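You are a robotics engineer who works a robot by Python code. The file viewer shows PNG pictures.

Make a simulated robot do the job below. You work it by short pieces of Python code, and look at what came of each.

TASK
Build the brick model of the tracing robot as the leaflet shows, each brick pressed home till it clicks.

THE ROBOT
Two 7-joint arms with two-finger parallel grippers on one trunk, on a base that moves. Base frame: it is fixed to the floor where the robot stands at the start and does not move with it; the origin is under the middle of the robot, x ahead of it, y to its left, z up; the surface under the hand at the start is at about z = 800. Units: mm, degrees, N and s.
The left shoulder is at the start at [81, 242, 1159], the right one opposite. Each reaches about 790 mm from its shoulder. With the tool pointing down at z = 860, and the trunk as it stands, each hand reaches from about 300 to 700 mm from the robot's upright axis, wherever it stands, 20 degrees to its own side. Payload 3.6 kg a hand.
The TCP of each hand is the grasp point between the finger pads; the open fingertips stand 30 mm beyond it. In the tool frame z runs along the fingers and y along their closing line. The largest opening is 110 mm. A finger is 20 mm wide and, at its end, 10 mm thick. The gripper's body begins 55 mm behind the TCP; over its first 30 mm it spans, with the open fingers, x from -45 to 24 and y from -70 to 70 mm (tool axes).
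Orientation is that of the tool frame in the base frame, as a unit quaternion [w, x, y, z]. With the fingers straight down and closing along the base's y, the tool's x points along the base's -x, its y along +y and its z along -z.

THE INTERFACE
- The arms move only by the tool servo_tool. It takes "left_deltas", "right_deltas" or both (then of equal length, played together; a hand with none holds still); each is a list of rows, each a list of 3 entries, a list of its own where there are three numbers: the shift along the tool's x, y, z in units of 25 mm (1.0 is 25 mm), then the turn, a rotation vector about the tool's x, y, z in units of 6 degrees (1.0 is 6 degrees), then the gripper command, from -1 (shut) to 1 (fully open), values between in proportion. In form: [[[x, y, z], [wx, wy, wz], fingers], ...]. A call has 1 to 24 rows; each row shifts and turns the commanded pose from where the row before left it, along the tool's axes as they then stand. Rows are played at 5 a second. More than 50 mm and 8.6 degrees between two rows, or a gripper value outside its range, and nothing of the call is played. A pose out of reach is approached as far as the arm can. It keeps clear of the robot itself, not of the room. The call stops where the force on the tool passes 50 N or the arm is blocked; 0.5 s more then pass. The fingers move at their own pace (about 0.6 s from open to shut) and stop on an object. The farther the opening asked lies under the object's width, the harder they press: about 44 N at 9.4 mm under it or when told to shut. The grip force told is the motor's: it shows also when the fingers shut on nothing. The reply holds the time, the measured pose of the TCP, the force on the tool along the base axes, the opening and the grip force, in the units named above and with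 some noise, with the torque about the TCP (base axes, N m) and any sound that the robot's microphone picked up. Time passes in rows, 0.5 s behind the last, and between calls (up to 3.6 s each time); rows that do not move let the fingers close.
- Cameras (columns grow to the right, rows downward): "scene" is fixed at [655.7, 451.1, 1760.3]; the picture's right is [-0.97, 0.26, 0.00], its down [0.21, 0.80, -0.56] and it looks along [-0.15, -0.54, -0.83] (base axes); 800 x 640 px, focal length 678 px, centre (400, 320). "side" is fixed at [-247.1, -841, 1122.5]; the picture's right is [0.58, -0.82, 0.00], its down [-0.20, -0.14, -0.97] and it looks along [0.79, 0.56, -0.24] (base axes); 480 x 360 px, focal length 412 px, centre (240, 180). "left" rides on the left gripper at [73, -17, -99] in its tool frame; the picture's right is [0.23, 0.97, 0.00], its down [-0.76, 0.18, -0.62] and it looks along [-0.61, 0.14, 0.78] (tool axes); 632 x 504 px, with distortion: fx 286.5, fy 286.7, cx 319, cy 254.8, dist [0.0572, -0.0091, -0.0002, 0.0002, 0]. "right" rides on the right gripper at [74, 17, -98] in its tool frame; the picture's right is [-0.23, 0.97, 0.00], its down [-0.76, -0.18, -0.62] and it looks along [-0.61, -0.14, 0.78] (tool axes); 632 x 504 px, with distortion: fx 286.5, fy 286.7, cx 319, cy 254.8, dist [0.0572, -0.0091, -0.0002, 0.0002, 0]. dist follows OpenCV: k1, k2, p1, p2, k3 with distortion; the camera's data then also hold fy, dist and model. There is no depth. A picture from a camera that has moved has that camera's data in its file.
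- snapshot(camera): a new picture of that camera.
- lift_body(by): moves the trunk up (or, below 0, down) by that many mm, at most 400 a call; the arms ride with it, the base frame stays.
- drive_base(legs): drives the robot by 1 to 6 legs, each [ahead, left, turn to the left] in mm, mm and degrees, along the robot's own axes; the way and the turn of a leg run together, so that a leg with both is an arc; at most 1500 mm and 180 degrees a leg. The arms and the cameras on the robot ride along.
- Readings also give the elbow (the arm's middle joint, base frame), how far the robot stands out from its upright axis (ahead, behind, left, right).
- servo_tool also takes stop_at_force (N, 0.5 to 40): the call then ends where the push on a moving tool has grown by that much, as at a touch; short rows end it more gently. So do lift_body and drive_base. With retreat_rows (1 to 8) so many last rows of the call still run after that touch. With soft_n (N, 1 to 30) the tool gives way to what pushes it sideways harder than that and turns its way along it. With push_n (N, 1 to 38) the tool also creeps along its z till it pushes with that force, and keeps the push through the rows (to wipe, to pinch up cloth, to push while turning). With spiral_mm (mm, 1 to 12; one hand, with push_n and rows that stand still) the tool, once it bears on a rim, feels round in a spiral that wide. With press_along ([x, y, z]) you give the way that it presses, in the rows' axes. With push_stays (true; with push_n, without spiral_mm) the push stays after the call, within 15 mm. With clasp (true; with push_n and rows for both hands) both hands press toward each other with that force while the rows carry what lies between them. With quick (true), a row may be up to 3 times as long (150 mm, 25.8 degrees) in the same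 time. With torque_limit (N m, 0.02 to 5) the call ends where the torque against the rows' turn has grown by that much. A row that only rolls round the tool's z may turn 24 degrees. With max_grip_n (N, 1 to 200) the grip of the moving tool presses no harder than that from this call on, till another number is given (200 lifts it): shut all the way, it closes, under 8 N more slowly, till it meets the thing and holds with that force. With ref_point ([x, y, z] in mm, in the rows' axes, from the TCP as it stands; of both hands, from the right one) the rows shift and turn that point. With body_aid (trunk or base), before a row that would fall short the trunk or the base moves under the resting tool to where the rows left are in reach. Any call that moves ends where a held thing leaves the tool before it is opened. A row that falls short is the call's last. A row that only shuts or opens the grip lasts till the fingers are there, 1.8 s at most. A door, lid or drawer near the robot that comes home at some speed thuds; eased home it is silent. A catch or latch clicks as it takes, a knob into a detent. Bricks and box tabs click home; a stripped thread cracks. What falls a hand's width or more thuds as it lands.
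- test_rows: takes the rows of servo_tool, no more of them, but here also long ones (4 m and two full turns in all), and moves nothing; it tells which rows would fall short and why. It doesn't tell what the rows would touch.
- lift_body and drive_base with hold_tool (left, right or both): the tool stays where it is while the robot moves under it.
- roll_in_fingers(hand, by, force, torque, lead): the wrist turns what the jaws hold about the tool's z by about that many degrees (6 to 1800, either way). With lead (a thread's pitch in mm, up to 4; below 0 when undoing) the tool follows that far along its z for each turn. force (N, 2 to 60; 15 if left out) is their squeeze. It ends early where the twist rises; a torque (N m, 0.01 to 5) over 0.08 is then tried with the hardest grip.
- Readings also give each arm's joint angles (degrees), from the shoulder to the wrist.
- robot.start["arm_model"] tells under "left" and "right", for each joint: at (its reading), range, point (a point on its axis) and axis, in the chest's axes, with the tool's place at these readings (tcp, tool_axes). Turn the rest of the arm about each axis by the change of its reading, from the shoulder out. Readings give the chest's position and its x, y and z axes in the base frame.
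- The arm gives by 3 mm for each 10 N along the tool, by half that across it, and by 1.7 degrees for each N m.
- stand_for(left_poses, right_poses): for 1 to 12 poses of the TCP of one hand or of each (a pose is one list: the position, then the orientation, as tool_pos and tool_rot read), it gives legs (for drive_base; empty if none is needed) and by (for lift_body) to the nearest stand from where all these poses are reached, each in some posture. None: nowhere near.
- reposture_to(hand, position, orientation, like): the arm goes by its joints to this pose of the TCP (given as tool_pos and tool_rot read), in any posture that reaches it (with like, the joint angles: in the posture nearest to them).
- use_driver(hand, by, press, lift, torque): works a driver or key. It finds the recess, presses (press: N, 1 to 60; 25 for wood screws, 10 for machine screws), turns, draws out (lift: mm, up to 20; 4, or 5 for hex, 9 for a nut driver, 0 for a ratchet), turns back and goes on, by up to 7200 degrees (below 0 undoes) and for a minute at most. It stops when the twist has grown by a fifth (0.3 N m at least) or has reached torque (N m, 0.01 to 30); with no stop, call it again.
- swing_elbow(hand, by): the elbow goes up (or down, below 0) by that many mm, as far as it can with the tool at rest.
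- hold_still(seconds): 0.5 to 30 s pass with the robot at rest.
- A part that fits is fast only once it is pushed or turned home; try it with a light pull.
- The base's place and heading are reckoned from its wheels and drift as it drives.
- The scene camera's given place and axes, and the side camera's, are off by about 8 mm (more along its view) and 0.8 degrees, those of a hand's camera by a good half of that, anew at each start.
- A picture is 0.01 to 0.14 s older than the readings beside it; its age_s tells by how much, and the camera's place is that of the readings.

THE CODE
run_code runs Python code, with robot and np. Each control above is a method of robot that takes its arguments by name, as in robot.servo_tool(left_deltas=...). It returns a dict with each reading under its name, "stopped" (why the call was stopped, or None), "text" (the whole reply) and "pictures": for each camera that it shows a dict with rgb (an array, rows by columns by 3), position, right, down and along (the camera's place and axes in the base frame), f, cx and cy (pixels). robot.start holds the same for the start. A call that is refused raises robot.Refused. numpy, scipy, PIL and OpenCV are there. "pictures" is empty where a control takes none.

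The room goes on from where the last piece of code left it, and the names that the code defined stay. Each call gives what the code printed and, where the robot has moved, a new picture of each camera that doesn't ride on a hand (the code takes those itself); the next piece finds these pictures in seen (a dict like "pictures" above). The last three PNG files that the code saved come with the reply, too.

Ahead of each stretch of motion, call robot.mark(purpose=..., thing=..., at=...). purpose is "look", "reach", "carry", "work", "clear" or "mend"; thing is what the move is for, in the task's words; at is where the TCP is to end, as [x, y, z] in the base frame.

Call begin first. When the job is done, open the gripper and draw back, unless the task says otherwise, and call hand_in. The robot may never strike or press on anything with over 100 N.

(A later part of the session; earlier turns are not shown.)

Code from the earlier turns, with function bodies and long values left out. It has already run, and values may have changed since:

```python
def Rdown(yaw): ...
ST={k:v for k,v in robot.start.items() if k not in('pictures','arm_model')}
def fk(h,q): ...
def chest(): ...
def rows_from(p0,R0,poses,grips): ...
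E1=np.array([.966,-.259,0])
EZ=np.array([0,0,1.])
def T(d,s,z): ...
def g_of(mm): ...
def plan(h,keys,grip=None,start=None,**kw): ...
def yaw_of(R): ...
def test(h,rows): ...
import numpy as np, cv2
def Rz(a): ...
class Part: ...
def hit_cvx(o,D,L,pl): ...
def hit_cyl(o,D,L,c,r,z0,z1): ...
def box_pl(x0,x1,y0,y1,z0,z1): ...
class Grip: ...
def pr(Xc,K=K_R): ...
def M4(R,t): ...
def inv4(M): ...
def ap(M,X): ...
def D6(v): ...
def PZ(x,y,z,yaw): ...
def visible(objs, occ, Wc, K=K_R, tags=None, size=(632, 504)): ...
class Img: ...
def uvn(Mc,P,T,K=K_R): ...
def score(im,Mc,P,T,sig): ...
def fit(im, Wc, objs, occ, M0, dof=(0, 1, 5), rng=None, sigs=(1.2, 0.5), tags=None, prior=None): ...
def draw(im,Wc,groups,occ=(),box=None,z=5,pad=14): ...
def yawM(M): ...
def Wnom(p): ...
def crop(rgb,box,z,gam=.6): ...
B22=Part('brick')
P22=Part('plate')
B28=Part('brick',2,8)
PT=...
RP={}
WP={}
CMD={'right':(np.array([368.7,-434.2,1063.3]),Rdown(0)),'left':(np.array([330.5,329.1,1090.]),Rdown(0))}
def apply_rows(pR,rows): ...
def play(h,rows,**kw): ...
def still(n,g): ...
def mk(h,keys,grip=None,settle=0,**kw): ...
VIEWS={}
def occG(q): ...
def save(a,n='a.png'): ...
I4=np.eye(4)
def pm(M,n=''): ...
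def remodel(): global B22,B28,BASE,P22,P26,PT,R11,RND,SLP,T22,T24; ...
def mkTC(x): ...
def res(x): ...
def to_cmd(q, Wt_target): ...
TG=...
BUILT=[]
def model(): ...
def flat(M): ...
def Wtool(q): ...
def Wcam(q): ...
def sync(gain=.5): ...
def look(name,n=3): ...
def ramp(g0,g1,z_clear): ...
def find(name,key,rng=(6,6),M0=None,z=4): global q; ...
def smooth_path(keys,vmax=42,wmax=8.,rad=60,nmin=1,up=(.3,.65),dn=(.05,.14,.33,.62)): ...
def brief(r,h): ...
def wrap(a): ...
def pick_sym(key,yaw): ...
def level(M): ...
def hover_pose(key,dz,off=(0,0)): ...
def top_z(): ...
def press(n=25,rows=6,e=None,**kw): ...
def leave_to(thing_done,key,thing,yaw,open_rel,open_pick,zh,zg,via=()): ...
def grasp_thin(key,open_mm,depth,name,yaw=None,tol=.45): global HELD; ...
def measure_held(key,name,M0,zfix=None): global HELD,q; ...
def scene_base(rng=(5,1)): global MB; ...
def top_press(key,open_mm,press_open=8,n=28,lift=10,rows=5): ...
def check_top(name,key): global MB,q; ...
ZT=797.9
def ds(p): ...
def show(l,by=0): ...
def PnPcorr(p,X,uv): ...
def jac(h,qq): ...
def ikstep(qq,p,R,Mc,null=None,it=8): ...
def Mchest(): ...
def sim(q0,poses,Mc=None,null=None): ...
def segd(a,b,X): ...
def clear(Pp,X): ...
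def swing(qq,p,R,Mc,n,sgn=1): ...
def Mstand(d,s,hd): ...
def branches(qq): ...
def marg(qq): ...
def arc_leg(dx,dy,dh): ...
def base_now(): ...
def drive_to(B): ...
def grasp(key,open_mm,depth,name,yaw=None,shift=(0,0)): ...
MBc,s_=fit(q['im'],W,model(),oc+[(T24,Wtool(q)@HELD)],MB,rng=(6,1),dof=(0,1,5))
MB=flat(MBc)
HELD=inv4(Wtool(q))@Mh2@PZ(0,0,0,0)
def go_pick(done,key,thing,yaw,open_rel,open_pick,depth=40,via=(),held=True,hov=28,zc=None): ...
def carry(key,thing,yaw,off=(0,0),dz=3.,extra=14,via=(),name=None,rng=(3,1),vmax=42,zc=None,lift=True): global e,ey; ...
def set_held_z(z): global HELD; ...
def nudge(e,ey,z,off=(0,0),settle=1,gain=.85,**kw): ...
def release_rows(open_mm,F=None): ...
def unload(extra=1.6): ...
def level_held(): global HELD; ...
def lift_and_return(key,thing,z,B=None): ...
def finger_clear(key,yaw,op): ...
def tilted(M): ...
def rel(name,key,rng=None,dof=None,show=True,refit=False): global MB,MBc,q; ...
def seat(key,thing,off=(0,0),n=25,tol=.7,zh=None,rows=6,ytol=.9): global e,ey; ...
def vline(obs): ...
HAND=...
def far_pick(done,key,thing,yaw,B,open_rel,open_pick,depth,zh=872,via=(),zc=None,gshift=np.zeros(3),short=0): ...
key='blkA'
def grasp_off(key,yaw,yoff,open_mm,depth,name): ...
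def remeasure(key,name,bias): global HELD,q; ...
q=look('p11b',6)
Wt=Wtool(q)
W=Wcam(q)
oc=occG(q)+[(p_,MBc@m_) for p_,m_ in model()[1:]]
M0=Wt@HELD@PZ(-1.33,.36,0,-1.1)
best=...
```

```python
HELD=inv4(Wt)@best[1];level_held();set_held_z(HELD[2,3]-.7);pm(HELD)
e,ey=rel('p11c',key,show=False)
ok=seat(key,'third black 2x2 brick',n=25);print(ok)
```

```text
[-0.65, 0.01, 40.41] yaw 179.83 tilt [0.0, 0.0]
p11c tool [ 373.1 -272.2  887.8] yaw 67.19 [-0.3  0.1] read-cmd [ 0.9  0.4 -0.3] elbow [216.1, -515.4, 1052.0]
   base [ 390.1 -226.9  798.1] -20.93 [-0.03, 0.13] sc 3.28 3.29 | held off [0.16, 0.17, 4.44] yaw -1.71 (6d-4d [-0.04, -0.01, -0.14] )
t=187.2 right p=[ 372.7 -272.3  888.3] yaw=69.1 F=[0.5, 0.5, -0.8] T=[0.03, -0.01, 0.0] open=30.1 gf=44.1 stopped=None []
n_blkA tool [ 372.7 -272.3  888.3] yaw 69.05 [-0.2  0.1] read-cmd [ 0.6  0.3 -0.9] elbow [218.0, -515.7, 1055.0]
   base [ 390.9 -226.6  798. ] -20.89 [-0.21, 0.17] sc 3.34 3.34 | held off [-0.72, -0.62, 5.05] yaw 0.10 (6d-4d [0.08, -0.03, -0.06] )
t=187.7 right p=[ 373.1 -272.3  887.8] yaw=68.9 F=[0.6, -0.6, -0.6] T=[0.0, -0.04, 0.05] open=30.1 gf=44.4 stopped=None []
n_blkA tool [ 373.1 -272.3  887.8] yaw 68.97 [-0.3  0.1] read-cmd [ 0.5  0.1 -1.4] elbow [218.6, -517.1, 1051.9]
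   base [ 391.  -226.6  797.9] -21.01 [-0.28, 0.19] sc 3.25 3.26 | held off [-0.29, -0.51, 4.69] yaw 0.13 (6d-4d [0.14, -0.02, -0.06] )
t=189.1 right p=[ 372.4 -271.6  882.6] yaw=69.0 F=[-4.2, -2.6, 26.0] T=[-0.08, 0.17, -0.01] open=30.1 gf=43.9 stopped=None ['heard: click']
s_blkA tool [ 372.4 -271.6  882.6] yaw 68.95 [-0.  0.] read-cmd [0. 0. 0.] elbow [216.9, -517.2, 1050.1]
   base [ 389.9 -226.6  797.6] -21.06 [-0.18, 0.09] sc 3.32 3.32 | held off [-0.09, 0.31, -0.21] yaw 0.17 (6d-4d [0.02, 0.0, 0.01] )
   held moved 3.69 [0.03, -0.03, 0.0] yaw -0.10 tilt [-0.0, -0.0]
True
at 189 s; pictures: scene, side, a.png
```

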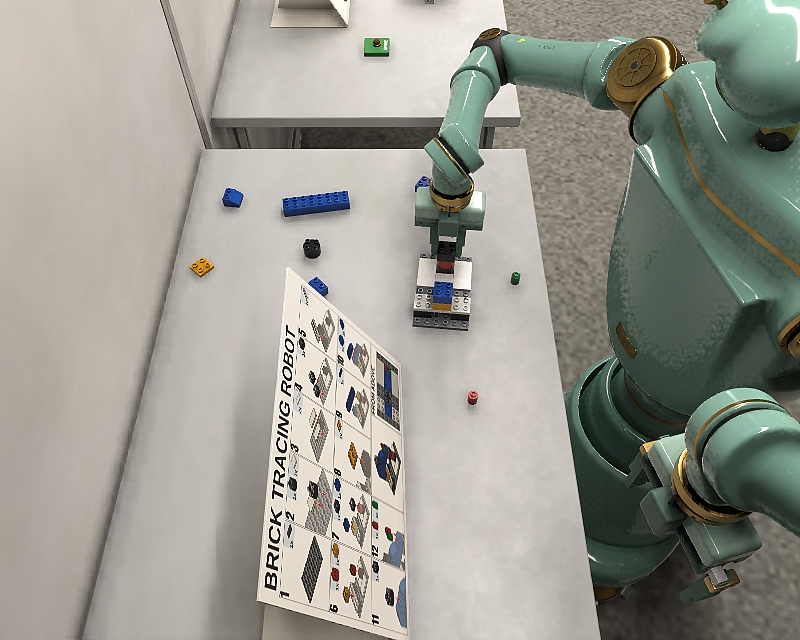

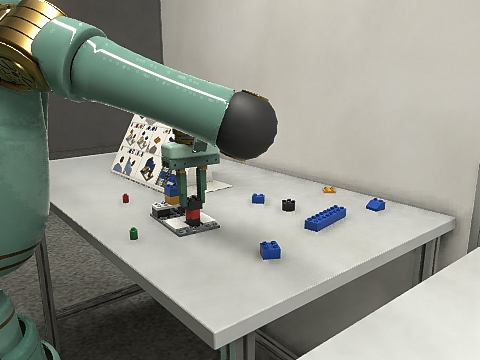

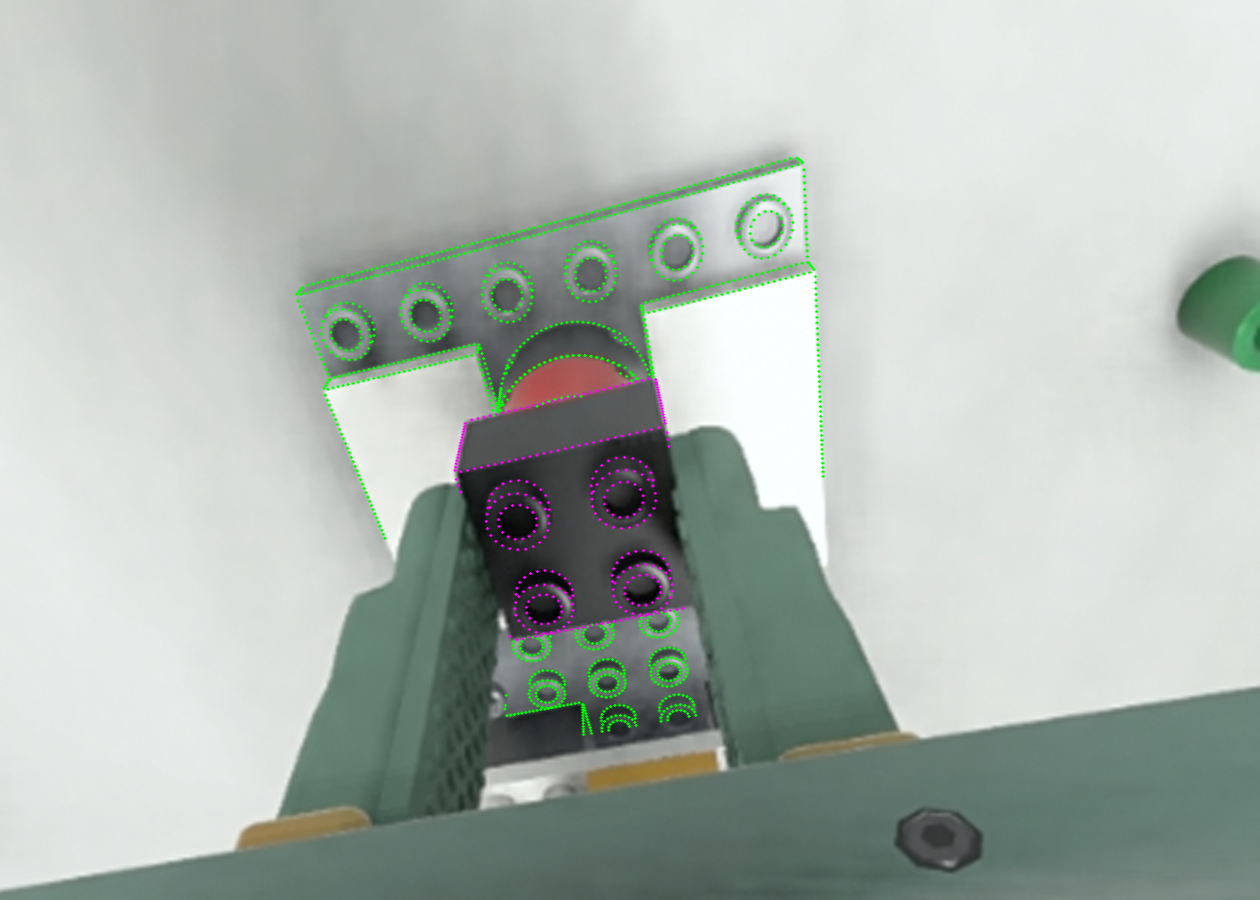

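```python
BUILT.append('blkA');MB[2,3]=ZT
key='orgP';print(yawM(WP[key]))
gsh=Rdown(32)[:,1]*20
r=far_pick('third black 2x2 brick',key,'orange 2x2 plate',32,Mstand(72,-30,35),42,88,33.5,zh=868,via=[(390,-420)],gshift=gsh,short=25)
if r: M=find('h12',key,rng=(8,4));print(ds(M[:2,3]));save(q['rgb'],'b.png')
```

```text
32.085127562739835
[ 393.2 -680.2  868. ] 16 rows: every row is in reach
every row is in reach
t=190.0 right p=[ 371.9 -273.7  884.2] yaw=69.1 F=[0.6, 0.1, 0.2] T=[-0.01, -0.01, 0.02] open=42.1 gf=0.0 stopped=None []
t=193.1 right p=[ 395.  -681.5  870.7] yaw=-3.3 F=[-0.2, -0.3, -0.2] T=[0.0, -0.01, 0.01] open=88.0 gf=0.0 stopped=None []
t=195.4 right p=[ 770.3 -370.   871.1] yaw=32.3 F=[0.3, -0.9, 0.1] T=[0.0, 0.0, 0.01] open=88.0 gf=0.1 stopped=None []
base [64.7, -48.5, 35.4] [ 75. -30.] elbow [491.5, -418.5, 1124.5]
h12 tool [ 770.3 -370.   871.1] yaw 32.31 [-0.2 -0.5] read-cmd [0. 0. 0.] elbow [491.5, -418.5, 1124.5]
orgP 3.59 [799.54, -397.6, 797.9] yaw 31.78 tilt [0.0, 0.0]
  free z 3.59 [799.69, -397.6, 797.64] yaw 31.76 tilt [0.0, 0.0]
[ 875. -177.]
at 195 s; pictures: scene, side, a.png, b.png
```

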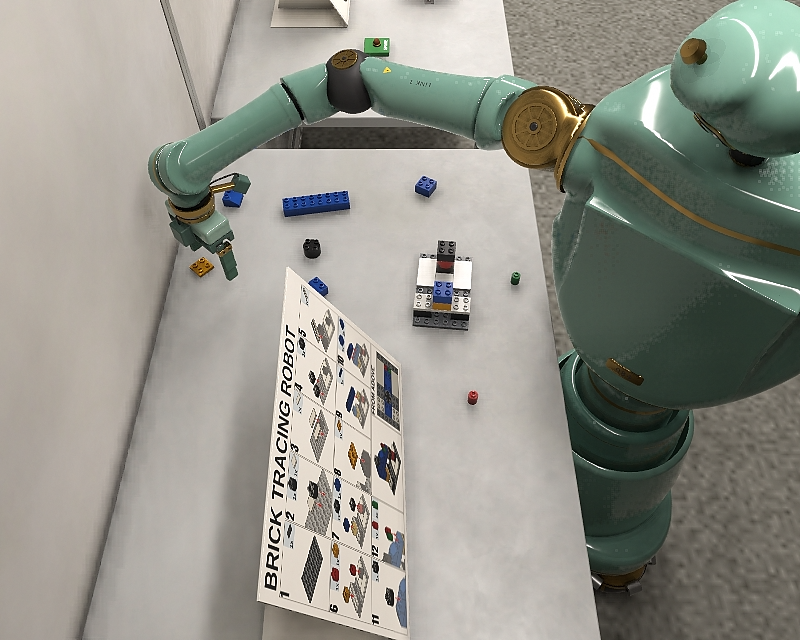

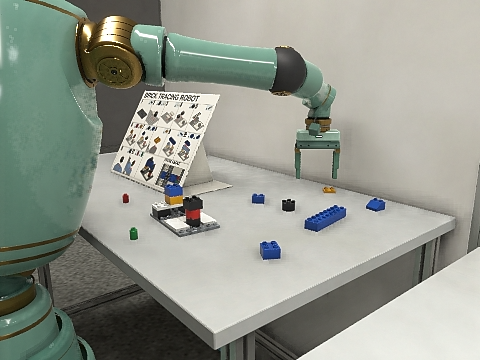

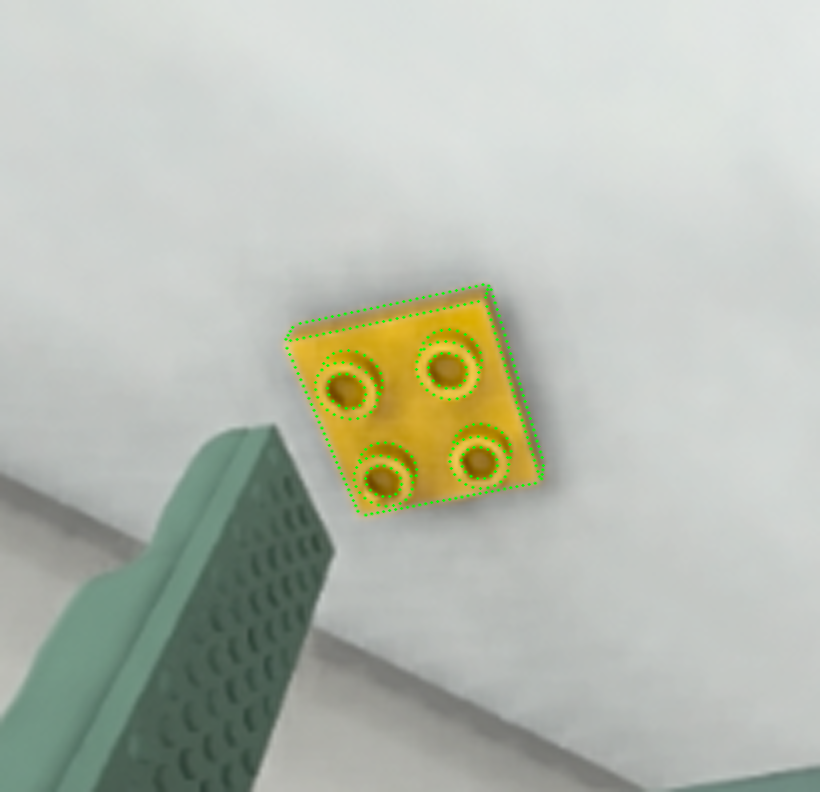

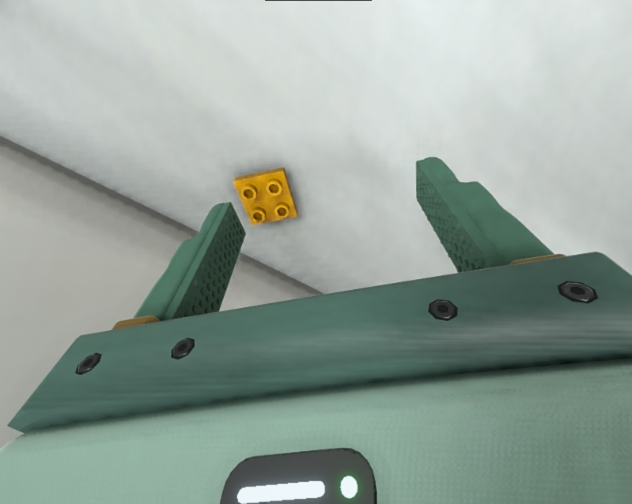

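```python
M=WP[key];Rg=Rdown(yawM(M));pg=np.r_[M[:2,3],ZT+33.6]+Rg[:,1]*23+Rg[:,0]*1.
print((ap(M4(Rg,pg),HAND)@E1).max())
rows=mk('right',[(pg+EZ*27,Rg),(pg,Rg)],g_of(94),vmax=22,rad=12,settle=1);t=test('right',rows);print(t);assert 'every row' in t
r=play('right',rows)
q=look('g12a');Wt=Wtool(q)
Mf,s_=fit(q['im'],Wcam(q),[(P22,I4)],occG(q),M,rng=(2,1),dof=(0,1,2,5));H=inv4(Wt)@Mf;pm(H,'before grip %.2f'%s_)
dz=33.6-H[2,3];rows=[]
if abs(dz)>1.0: rows=mk('right',[(CMD['right'][0]+EZ*dz*.8,CMD['right'][1])],g_of(94))
for o_ in (76,62,48,36): rows+=still(1,g_of(o_))
r=play('right',rows+still(1,-1))
measure_held(key,'g12',Mf);
```

```text
915.8710479161839
8 rows: every row is in reach
t=197.1 right p=[ 785.1 -379.2  830.1] yaw=31.7 F=[-0.1, 0.1, 0.2] T=[0.0, 0.01, 0.02] open=93.8 gf=0.2 stopped=None []
g12a tool [ 785.1 -379.2  830.1] yaw 31.76 [-0.2 -0. ] read-cmd [-1.5 -0.6 -1.4] elbow [507.4, -396.4, 1094.3]
before grip 3.40 [-1.52, -22.45, 33.02] yaw -179.99 tilt [0.18, 0.07]
t=199.4 right p=[ 784.8 -379.2  830.3] yaw=31.7 F=[0.4, 0.4, 0.0] T=[0.0, 0.01, -0.01] open=30.6 gf=44.1 stopped=None []
g12 tool [ 784.8 -379.2  830.3] yaw 31.72 [-0.1  0.3] read-cmd [-1.8 -0.6 -1.2] elbow [507.4, -396.4, 1094.3]
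HELD z fixed 3.28 [-2.61, -0.16, 33.14] yaw -179.80 tilt [-0.06, 0.29]
HELD z free 3.28 [-2.53, -0.14, 32.98] yaw -179.79 tilt [-0.06, 0.29]
at 199 s; pictures: scene, side, a.png
```

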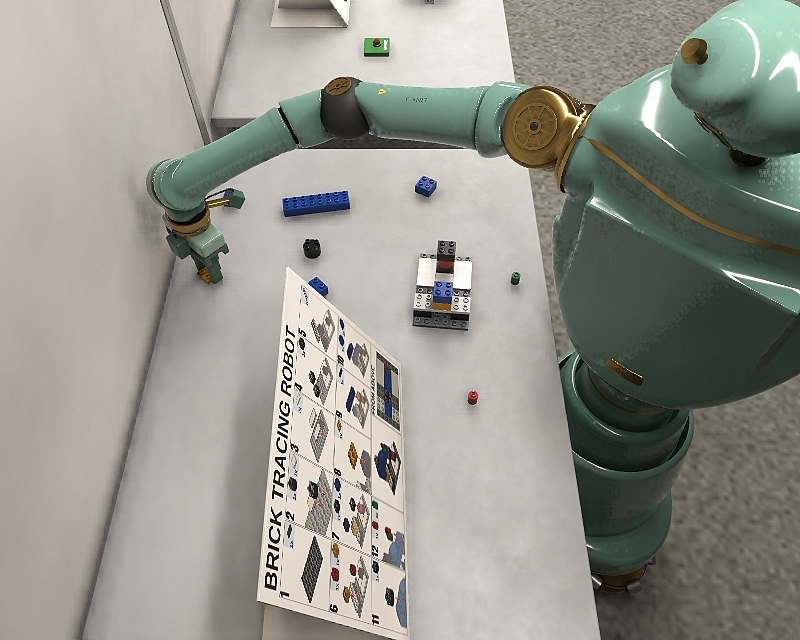

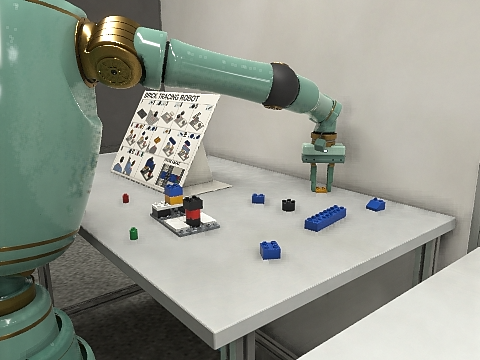

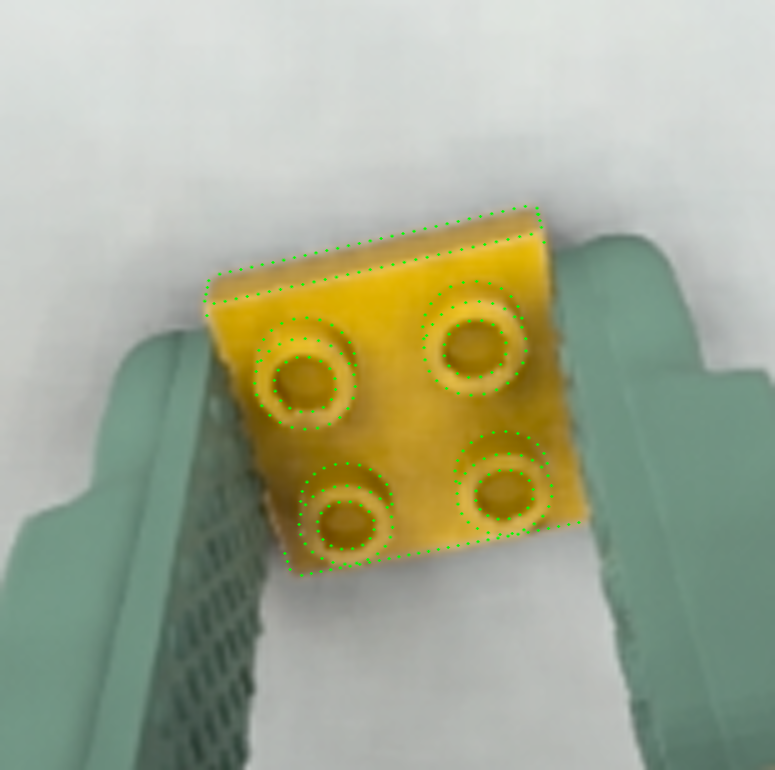

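```python
r=lift_and_return(key,'orange 2x2 plate',885)
remeasure(key,'g12b',0.)
assert ST['right_opening']>29
r=carry(key,'orange 2x2 plate',69,lift=False,dz=3.5,rng=(5,1),via=[(372,-400,918)],zc=921,vmax=46)
```

```text
t=200.5 right p=[ 761.4 -371.7  885.8] yaw=31.7 F=[-0.5, -0.9, -0.8] T=[-0.04, 0.0, -0.02] open=30.6 gf=43.9 stopped=None []
t=202.7 right p=[ 378.4 -667.9  886. ] yaw=-4.1 F=[0.1, -0.2, 0.3] T=[0.01, -0.03, 0.02] open=30.6 gf=44.5 stopped=None []
base [-3.6, 2.6, -0.2] [-4.  2.] elbow [121.0, -550.3, 1138.6]
g12b tool [ 378.4 -667.9  886. ] yaw -4.12 [0.1 0.1] read-cmd [0. 0. 0.] elbow [121.0, -550.3, 1138.6]
6d 3.71 [-2.58, -0.11, 32.66] yaw -179.98 tilt [1.33, 0.15]
4d 3.66 [-2.21, -0.04, 32.35] yaw -179.92 tilt [0.0, -0.0]
[ 371.7 -273.3  902. ] 69.0 15 rows: every row is in reach
t=205.8 right p=[ 369.8 -273.4  900.1] yaw=69.2 F=[0.4, 0.0, 0.3] T=[0.01, 0.03, 0.04] open=30.6 gf=43.8 stopped=None []
p_orgP tool [ 369.8 -273.4  900.1] yaw 69.23 [-0.2  0.1] read-cmd [-1.  -0.  -0.9] elbow [205.1, -510.3, 1057.6]
   base [ 389.3 -229.1  798. ] -21.24 [0.07, 0.26] sc 3.51 3.52 | held off [-2.18, 1.6, 5.73] yaw 0.40 (6d-4d [-0.11, -0.16, -0.3] )
   held moved 3.69 [0.05, 0.03, 0.0] yaw -0.05 tilt [0.0, -0.0]
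at 206 s; pictures: scene, side, a.png
```

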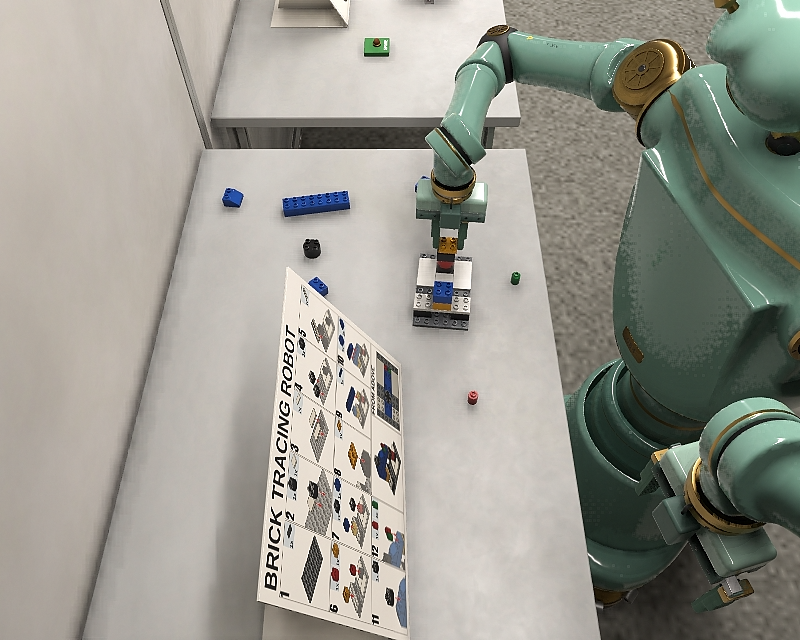

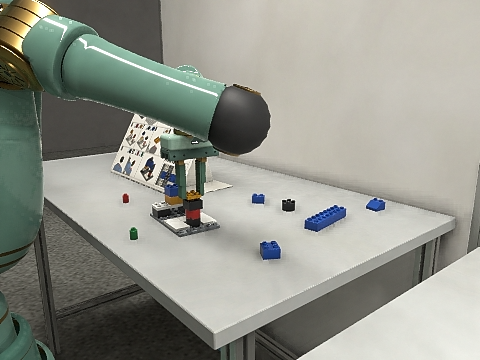

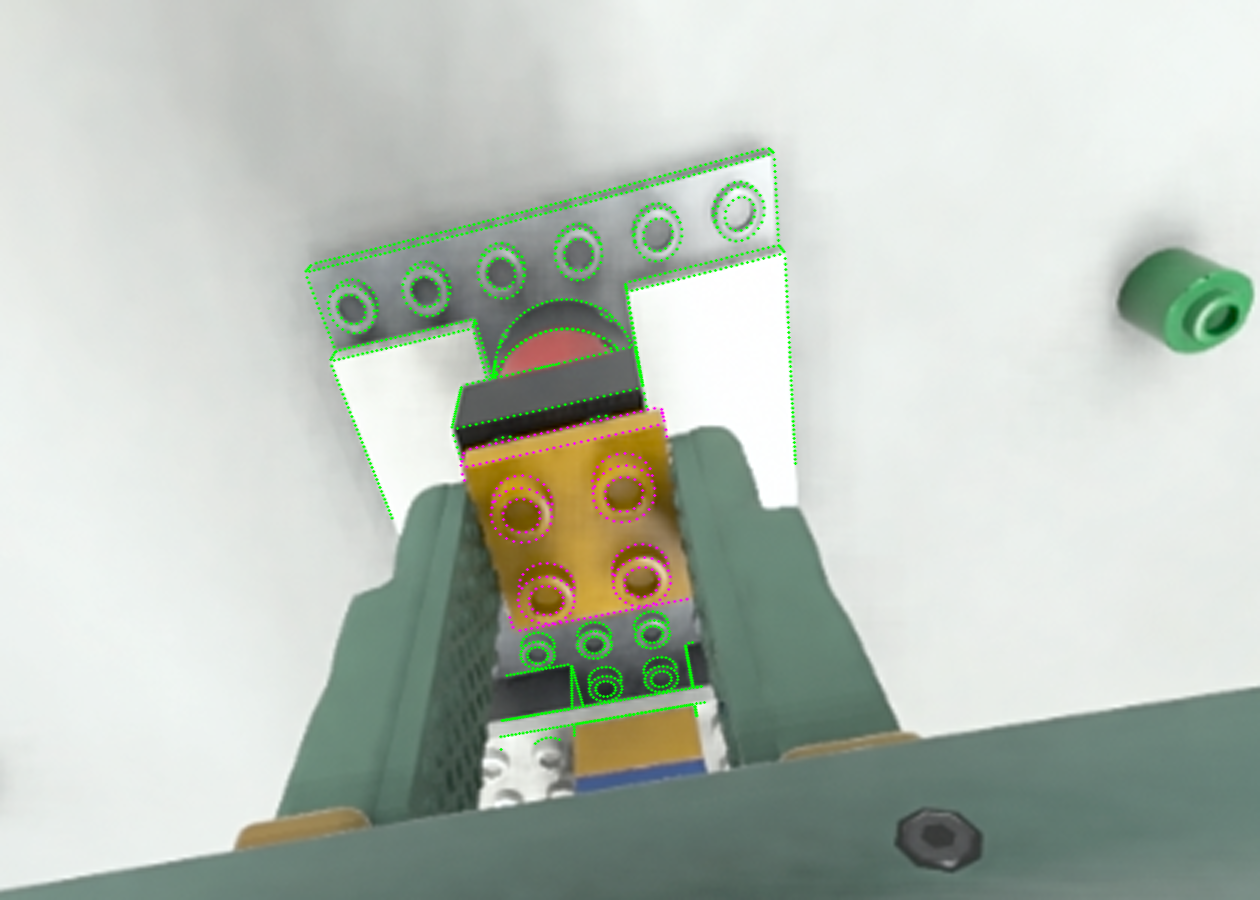

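```python
set_held_z(32.7);e,ey=rel('p12',key,show=False)
ok=seat(key,'orange 2x2 plate',n=25);print(ok)
```

```text
p12 tool [ 369.8 -273.4  900.1] yaw 69.23 [-0.2  0.1] read-cmd [-1.  -0.  -0.9] elbow [205.1, -510.3, 1057.6]
   base [ 389.3 -229.1  798. ] -21.24 [0.06, 0.25] sc 3.50 3.52 | held off [-2.15, 1.8, 5.38] yaw 0.40 (6d-4d [-0.1, -0.16, -0.28] )
t=206.5 right p=[ 369.9 -275.   900.6] yaw=68.7 F=[-0.2, 0.6, 0.5] T=[0.06, -0.02, 0.0] open=30.6 gf=44.0 stopped=None []
n_orgP tool [ 369.9 -275.   900.6] yaw 68.66 [-0.3  0.1] read-cmd [-2.   0.4 -0.4] elbow [205.1, -510.3, 1057.6]
   base [ 388.1 -229.3  798.5] -21.26 [0.1, 0.24] sc 3.49 3.51 | held off [-0.39, 0.96, 5.35] yaw -0.15 (6d-4d [-0.16, -0.16, -0.28] )
t=207.4 right p=[ 371.7 -275.9  901.5] yaw=68.7 F=[-0.3, -1.0, -0.2] T=[0.0, 0.0, 0.01] open=30.6 gf=44.5 stopped=None []
n_orgP tool [ 371.7 -275.9  901.5] yaw 68.72 [-0.2  0.1] read-cmd [-0.2  0.2  0.5] elbow [204.0, -510.0, 1059.1]
   base [ 389.6 -229.3  798.2] -21.26 [0.06, 0.29] sc 3.49 3.51 | held off [0.3, 0.2, 6.49] yaw -0.10 (6d-4d [-0.1, -0.18, -0.34] )
t=208.7 right p=[ 370.2 -275.2  895.4] yaw=68.8 F=[-1.7, -3.1, 26.5] T=[-0.17, 0.19, 0.0] open=30.6 gf=44.0 stopped=None ['heard: click']
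s_orgP tool [ 370.2 -275.2  895.4] yaw 68.76 [-0.1 -0.2] read-cmd [0. 0. 0.] elbow [203.1, -506.5, 1055.4]
   base [ 388.5 -228.4  798.8] -21.22 [-0.04, 0.14] sc 3.46 3.47 | held off [0.1, -0.02, -0.15] yaw -0.10 (6d-4d [-0.06, -0.03, -0.13] )
   held moved 3.55 [0.06, 0.03, 0.0] yaw -0.05 tilt [-0.0, -0.0]
True
at 209 s; pictures: scene, side, a.png
```

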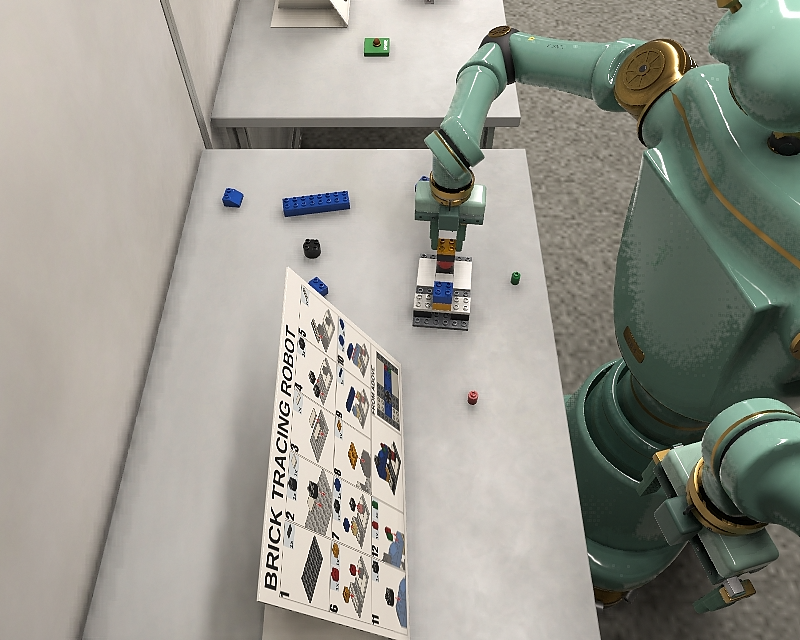

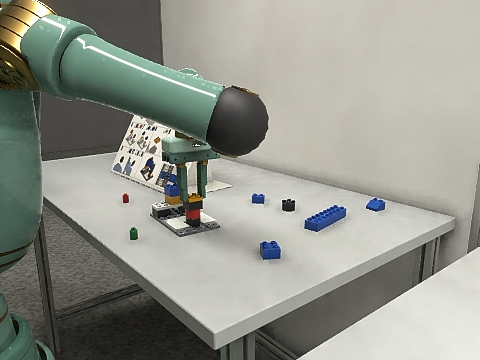

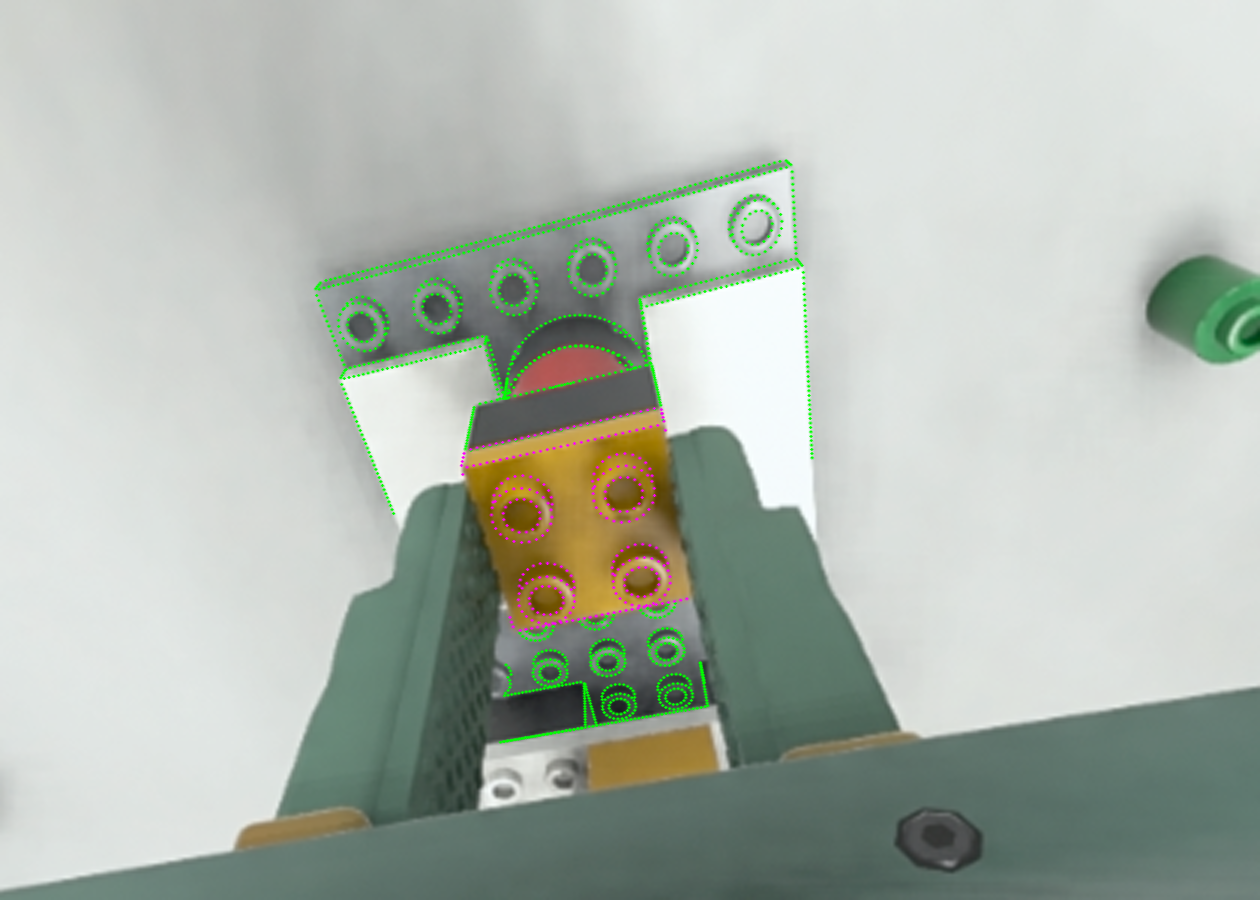

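```python
BUILT.append('orgP');MB[2,3]=ZT
key='long'
r=go_pick('orange 2x2 plate',key,'long blue brick',-5.8,42,54,depth=37)
M=find('h13',key,M0=RP[key],rng=(6,2),z=3)
```

```text
20 rows: every row is in reach
t=209.6 right p=[ 370.2 -274.5  896.3] yaw=68.6 F=[0.5, -0.3, 0.0] T=[0.0, 0.01, 0.0] open=41.5 gf=0.0 stopped=None []
t=213.3 right p=[ 567.1 -492.4  861.1] yaw=-5.8 F=[-0.1, -0.4, -0.9] T=[-0.01, -0.01, -0.01] open=53.6 gf=0.1 stopped=None []
h13 tool [ 567.1 -492.4  861.1] yaw -5.83 [0.1 0.2] read-cmd [ 0.1  0.  -0.4] elbow [280.3, -465.1, 1059.4]
long 3.71 [565.47, -493.82, 797.9] yaw 84.09 tilt [0.0, 0.0]
  free z 3.71 [565.49, -493.83, 797.83] yaw 84.08 tilt [0.0, 0.0]
at 213 s; pictures: scene, side, a.png
```

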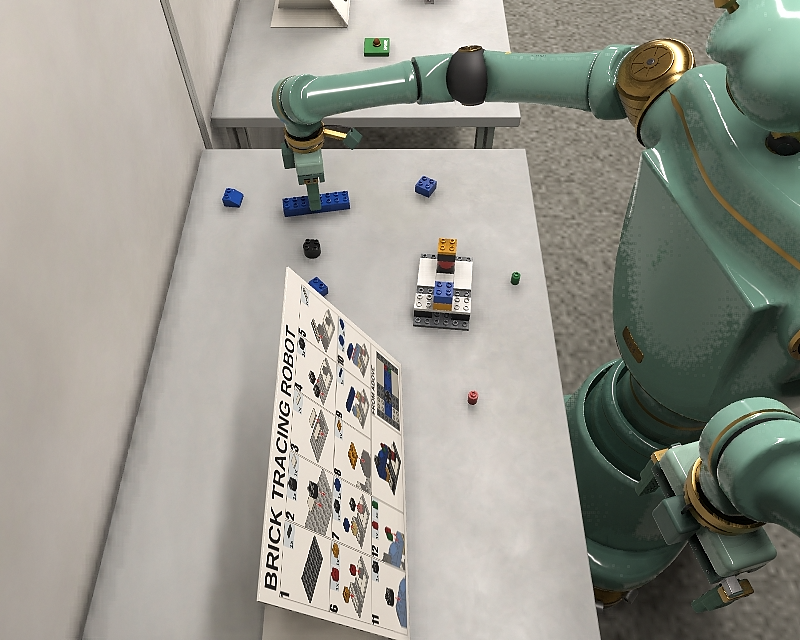

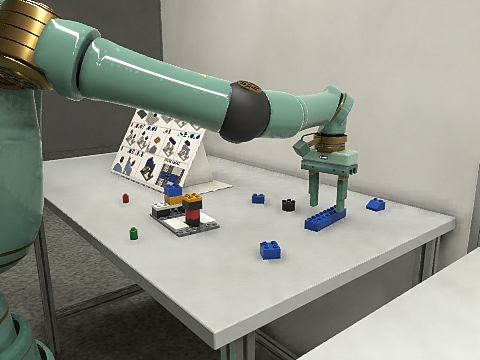

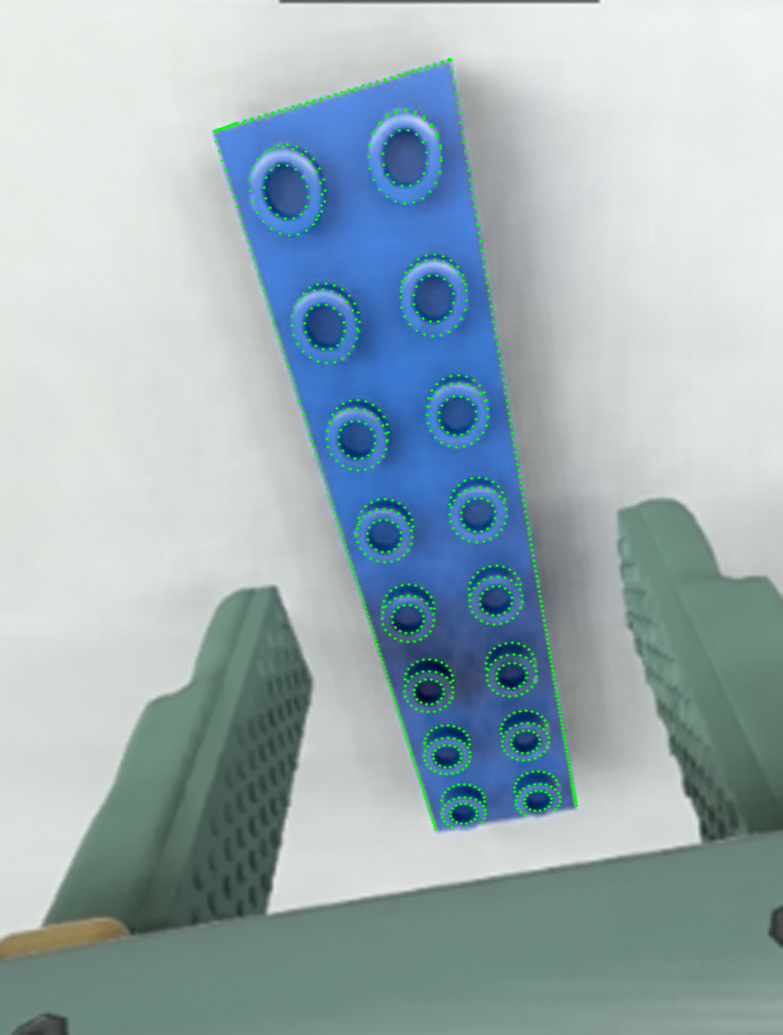

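```python
grasp(key,46,37,'g13',yaw=yawM(WP[key])-90)
assert 29<ST['right_opening']<32
Wt=Wtool(q);M6,s6=fit(q['im'],Wcam(q),[(B28,I4)],occG(q),Wt@HELD,dof=range(6));pm(inv4(Wt)@M6,'6d %.2f'%s6);pm(M6)
level_held()
r=carry(key,'long blue brick',69,dz=4,rng=(4,1),extra=18)
Wt=Wtool(q);M6,s6=fit(q['im'],Wcam(q),[(B28,I4)],occG(q),Wt@HELD,dof=range(6));pm(inv4(Wt)@M6,'6d %.2f'%s6);pm(inv4(MBc@TG[key])@M6)
save(draw(q['im'],Wcam(q),[[(p_,MBc@m_) for p_,m_ in model()],[(PT[key],Wt@HELD)]],occG(q),box=(130,0,520,330),z=3))
```

```text
t=215.5 right p=[ 564.9 -495.6  836. ] yaw=-5.8 F=[0.4, 0.3, 1.0] T=[-0.02, -0.06, 0.0] open=30.2 gf=43.8 stopped=None []
g13 tool [ 564.9 -495.6  836. ] yaw -5.79 [0.1 0.2] read-cmd [-0.6 -1.8  1.1] elbow [275.6, -458.3, 1052.8]
HELD z fixed 3.60 [0.32, -0.07, 38.11] yaw 90.10 tilt [-0.08, 0.2]
HELD z free 3.61 [0.28, -0.09, 38.24] yaw 90.10 tilt [-0.08, 0.2]
6d 3.66 [0.02, -0.18, 38.29] yaw 90.05 tilt [0.52, 0.37]
 [564.93, -495.65, 797.71] yaw 84.16 tilt [-0.58, 0.24]
[ 388.4 -228.   914.7] 68.9 18 rows: every row is in reach
t=219.3 right p=[ 388.1 -230.   915.9] yaw=69.1 F=[0.1, 0.3, -0.2] T=[-0.02, 0.02, 0.01] open=30.2 gf=43.8 stopped=None []
p_long tool [ 388.1 -230.   915.9] yaw 69.12 [-0.3 -0. ] read-cmd [-0.2 -1.   0.6] elbow [252.7, -476.7, 1047.1]
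   base [ 387.6 -229.7  798.4] -21.28 [-0.32, -0.49] sc 3.62 3.68 | held off [0.65, -0.01, 8.9] yaw 0.30 (6d-4d [-0.04, 0.73, -0.09] )
   held moved 3.61 [0.09, -0.04, 0.0] yaw 0.01 tilt [0.0, 0.0]
6d 3.67 [-0.02, 0.18, 38.23] yaw 89.89 tilt [0.69, -0.54]
 [-0.36, -0.65, 8.87] yaw 0.50 tilt [-0.98, -0.03]
at 219 s; pictures: scene, side, a.png
```

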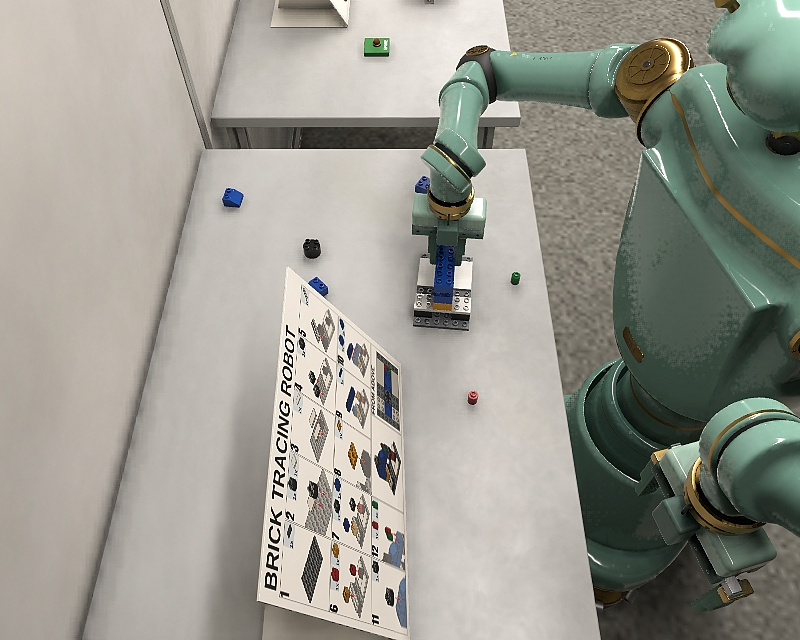

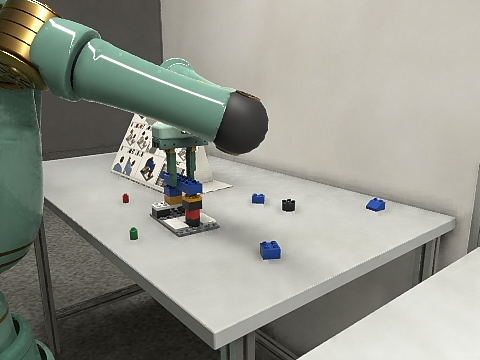

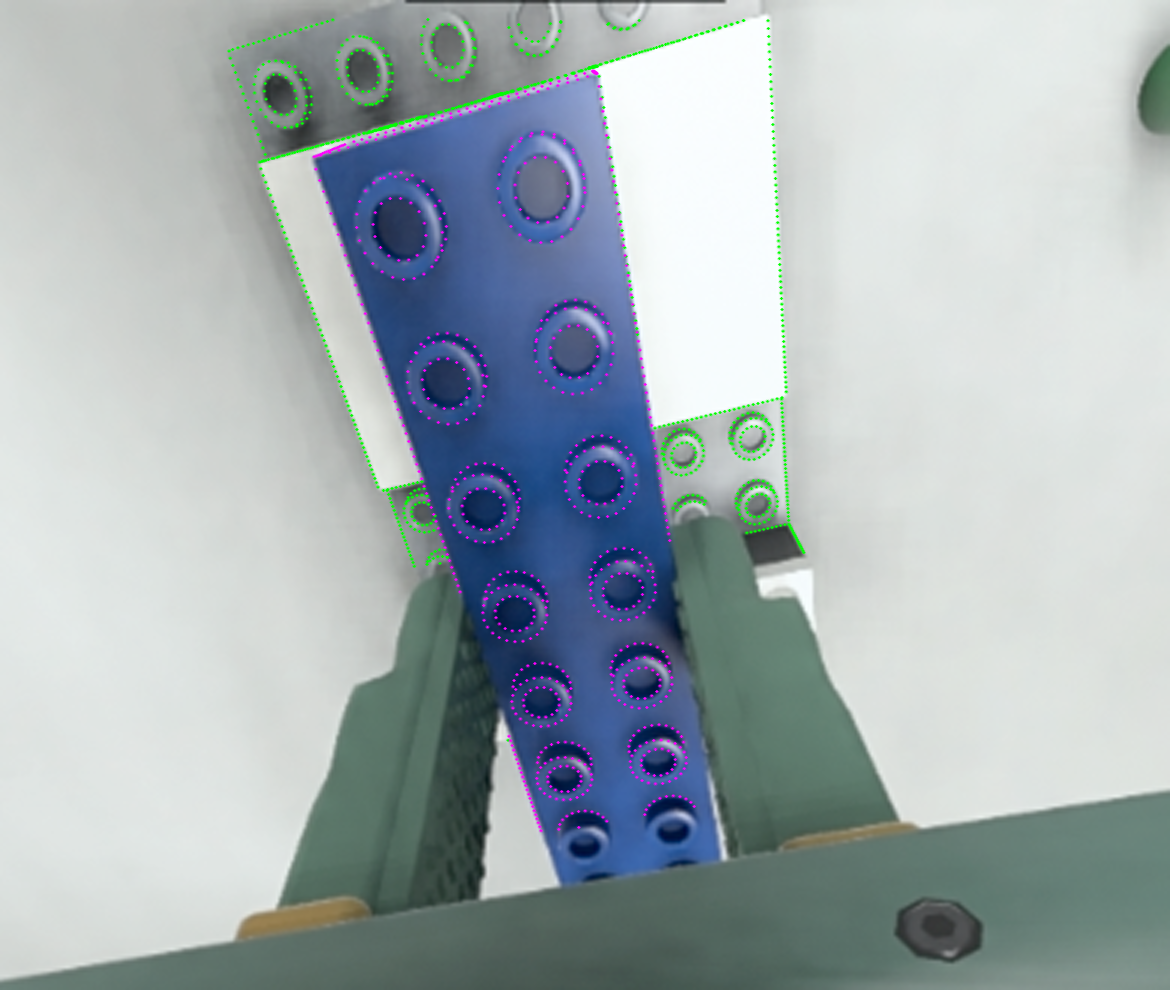

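```python
W6=.1;TILT=np.array([-.11,.17])
def rel(name,key,rng=None,dof=None,show=True,refit=False):
    global MBc,q,MB
    q=look(name);W=Wcam(q);oc=occG(q);Mh=Wtool(q)@HELD;oc2=oc+[(PT[key],Mh)]
    M4d,s4=fit(q['im'],W,model(),oc2,tilted(MB),rng=rng,dof=(0,1,2,5))
    M6d,s6=fit(q['im'],W,model(),oc2,M4d,dof=range(6),sigs=(.5,))
    es=[];ys=[]
    for M in(M4d,M6d):
        es.append((inv4(M)@Mh)[:3,3]-TG[key][:3,3]);ys.append(yawM(inv4(M@TG[key])@Mh))
    MBc=M6d if W6>=.5 else M4d;e_=es[0]*(1-W6)+es[1]*W6;y_=float(ys[0]*(1-W6)+ys[1]*W6)
    print('   base',MBc[:3,3],'%.2f'%yawM(MBc),np.round(M6d[:2,2]*57.3,2).tolist(),'sc %.2f %.2f'%(s4,s6),'| held off',np.round(e_,2).tolist(),'yaw %.2f'%y_,'(6d-4d',np.round(es[1]-es[0],2).tolist(),')')
    if refit:
        Mh2,s2=fit(q['im'],W,[(PT[key],I4)],oc+[(p_,MBc@m_) for p_,m_ in model()[1:]],Mh,dof=(0,1,5) if PT[key].nx>1 else (0,1));pm(inv4(Mh)@Mh2,'   held moved %.2f'%s2)
    c=MBc@TG[key];MB=PZ(*c[:3,3],yawM(c))@inv4(TG[key])
    if show:
        save(draw(q['im'],W,[[(p_,MBc@m_) for p_,m_ in model()],[(PT[key],Mh)]],oc,box=(130,0,550,330),z=3))
    return e_,y_
e,ey=rel('p13',key,show=False)
ok=seat(key,'long blue brick',n=30,tol=.55,ytol=.35);print(ok)
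```

```text
p13 tool [ 388.1 -230.   915.9] yaw 69.12 [-0.3 -0. ] read-cmd [-0.2 -1.   0.6] elbow [252.7, -476.7, 1047.1]
   base [ 387.5 -229.8  798.4] -21.28 [-0.28, -0.4] sc 3.63 3.69 | held off [0.68, -0.4, 8.89] yaw 0.30 (6d-4d [-0.06, 0.74, -0.15] )
t=220.0 right p=[ 390.2 -228.   913.7] yaw=68.4 F=[0.1, 0.4, -0.4] T=[0.01, -0.02, 0.01] open=30.2 gf=44.5 stopped=None []
n_long tool [ 390.2 -228.   913.7] yaw 68.48 [-0.3  0.1] read-cmd [2.3 0.6 1.8] elbow [252.1, -478.8, 1048.9]
   base [ 389.9 -228.1  798.6] -21.47 [-0.63, -0.19] sc 3.59 3.62 | held off [0.32, -0.2, 6.42] yaw -0.15 (6d-4d [0.44, 0.59, -0.08] )
t=221.4 right p=[ 388.4 -227.   906.7] yaw=68.4 F=[0.7, 0.7, 31.2] T=[-0.04, 0.17, -0.03] open=30.2 gf=43.9 stopped=None ['heard: click']
s_long tool [ 388.4 -227.   906.7] yaw 68.45 [0.2 0.1] read-cmd [0. 0. 0.] elbow [248.6, -476.0, 1043.4]
   base [ 388.6 -227.6  798.3] -21.66 [-0.74, -0.25] sc 3.56 3.67 | held off [0.02, 0.17, -0.29] yaw 0.02 (6d-4d [0.45, 0.59, -0.07] )
   held moved 3.65 [0.09, -0.07, -0.0] yaw 0.01 tilt [-0.0, 0.0]
True
at 221 s; pictures: scene, side, a.png
```

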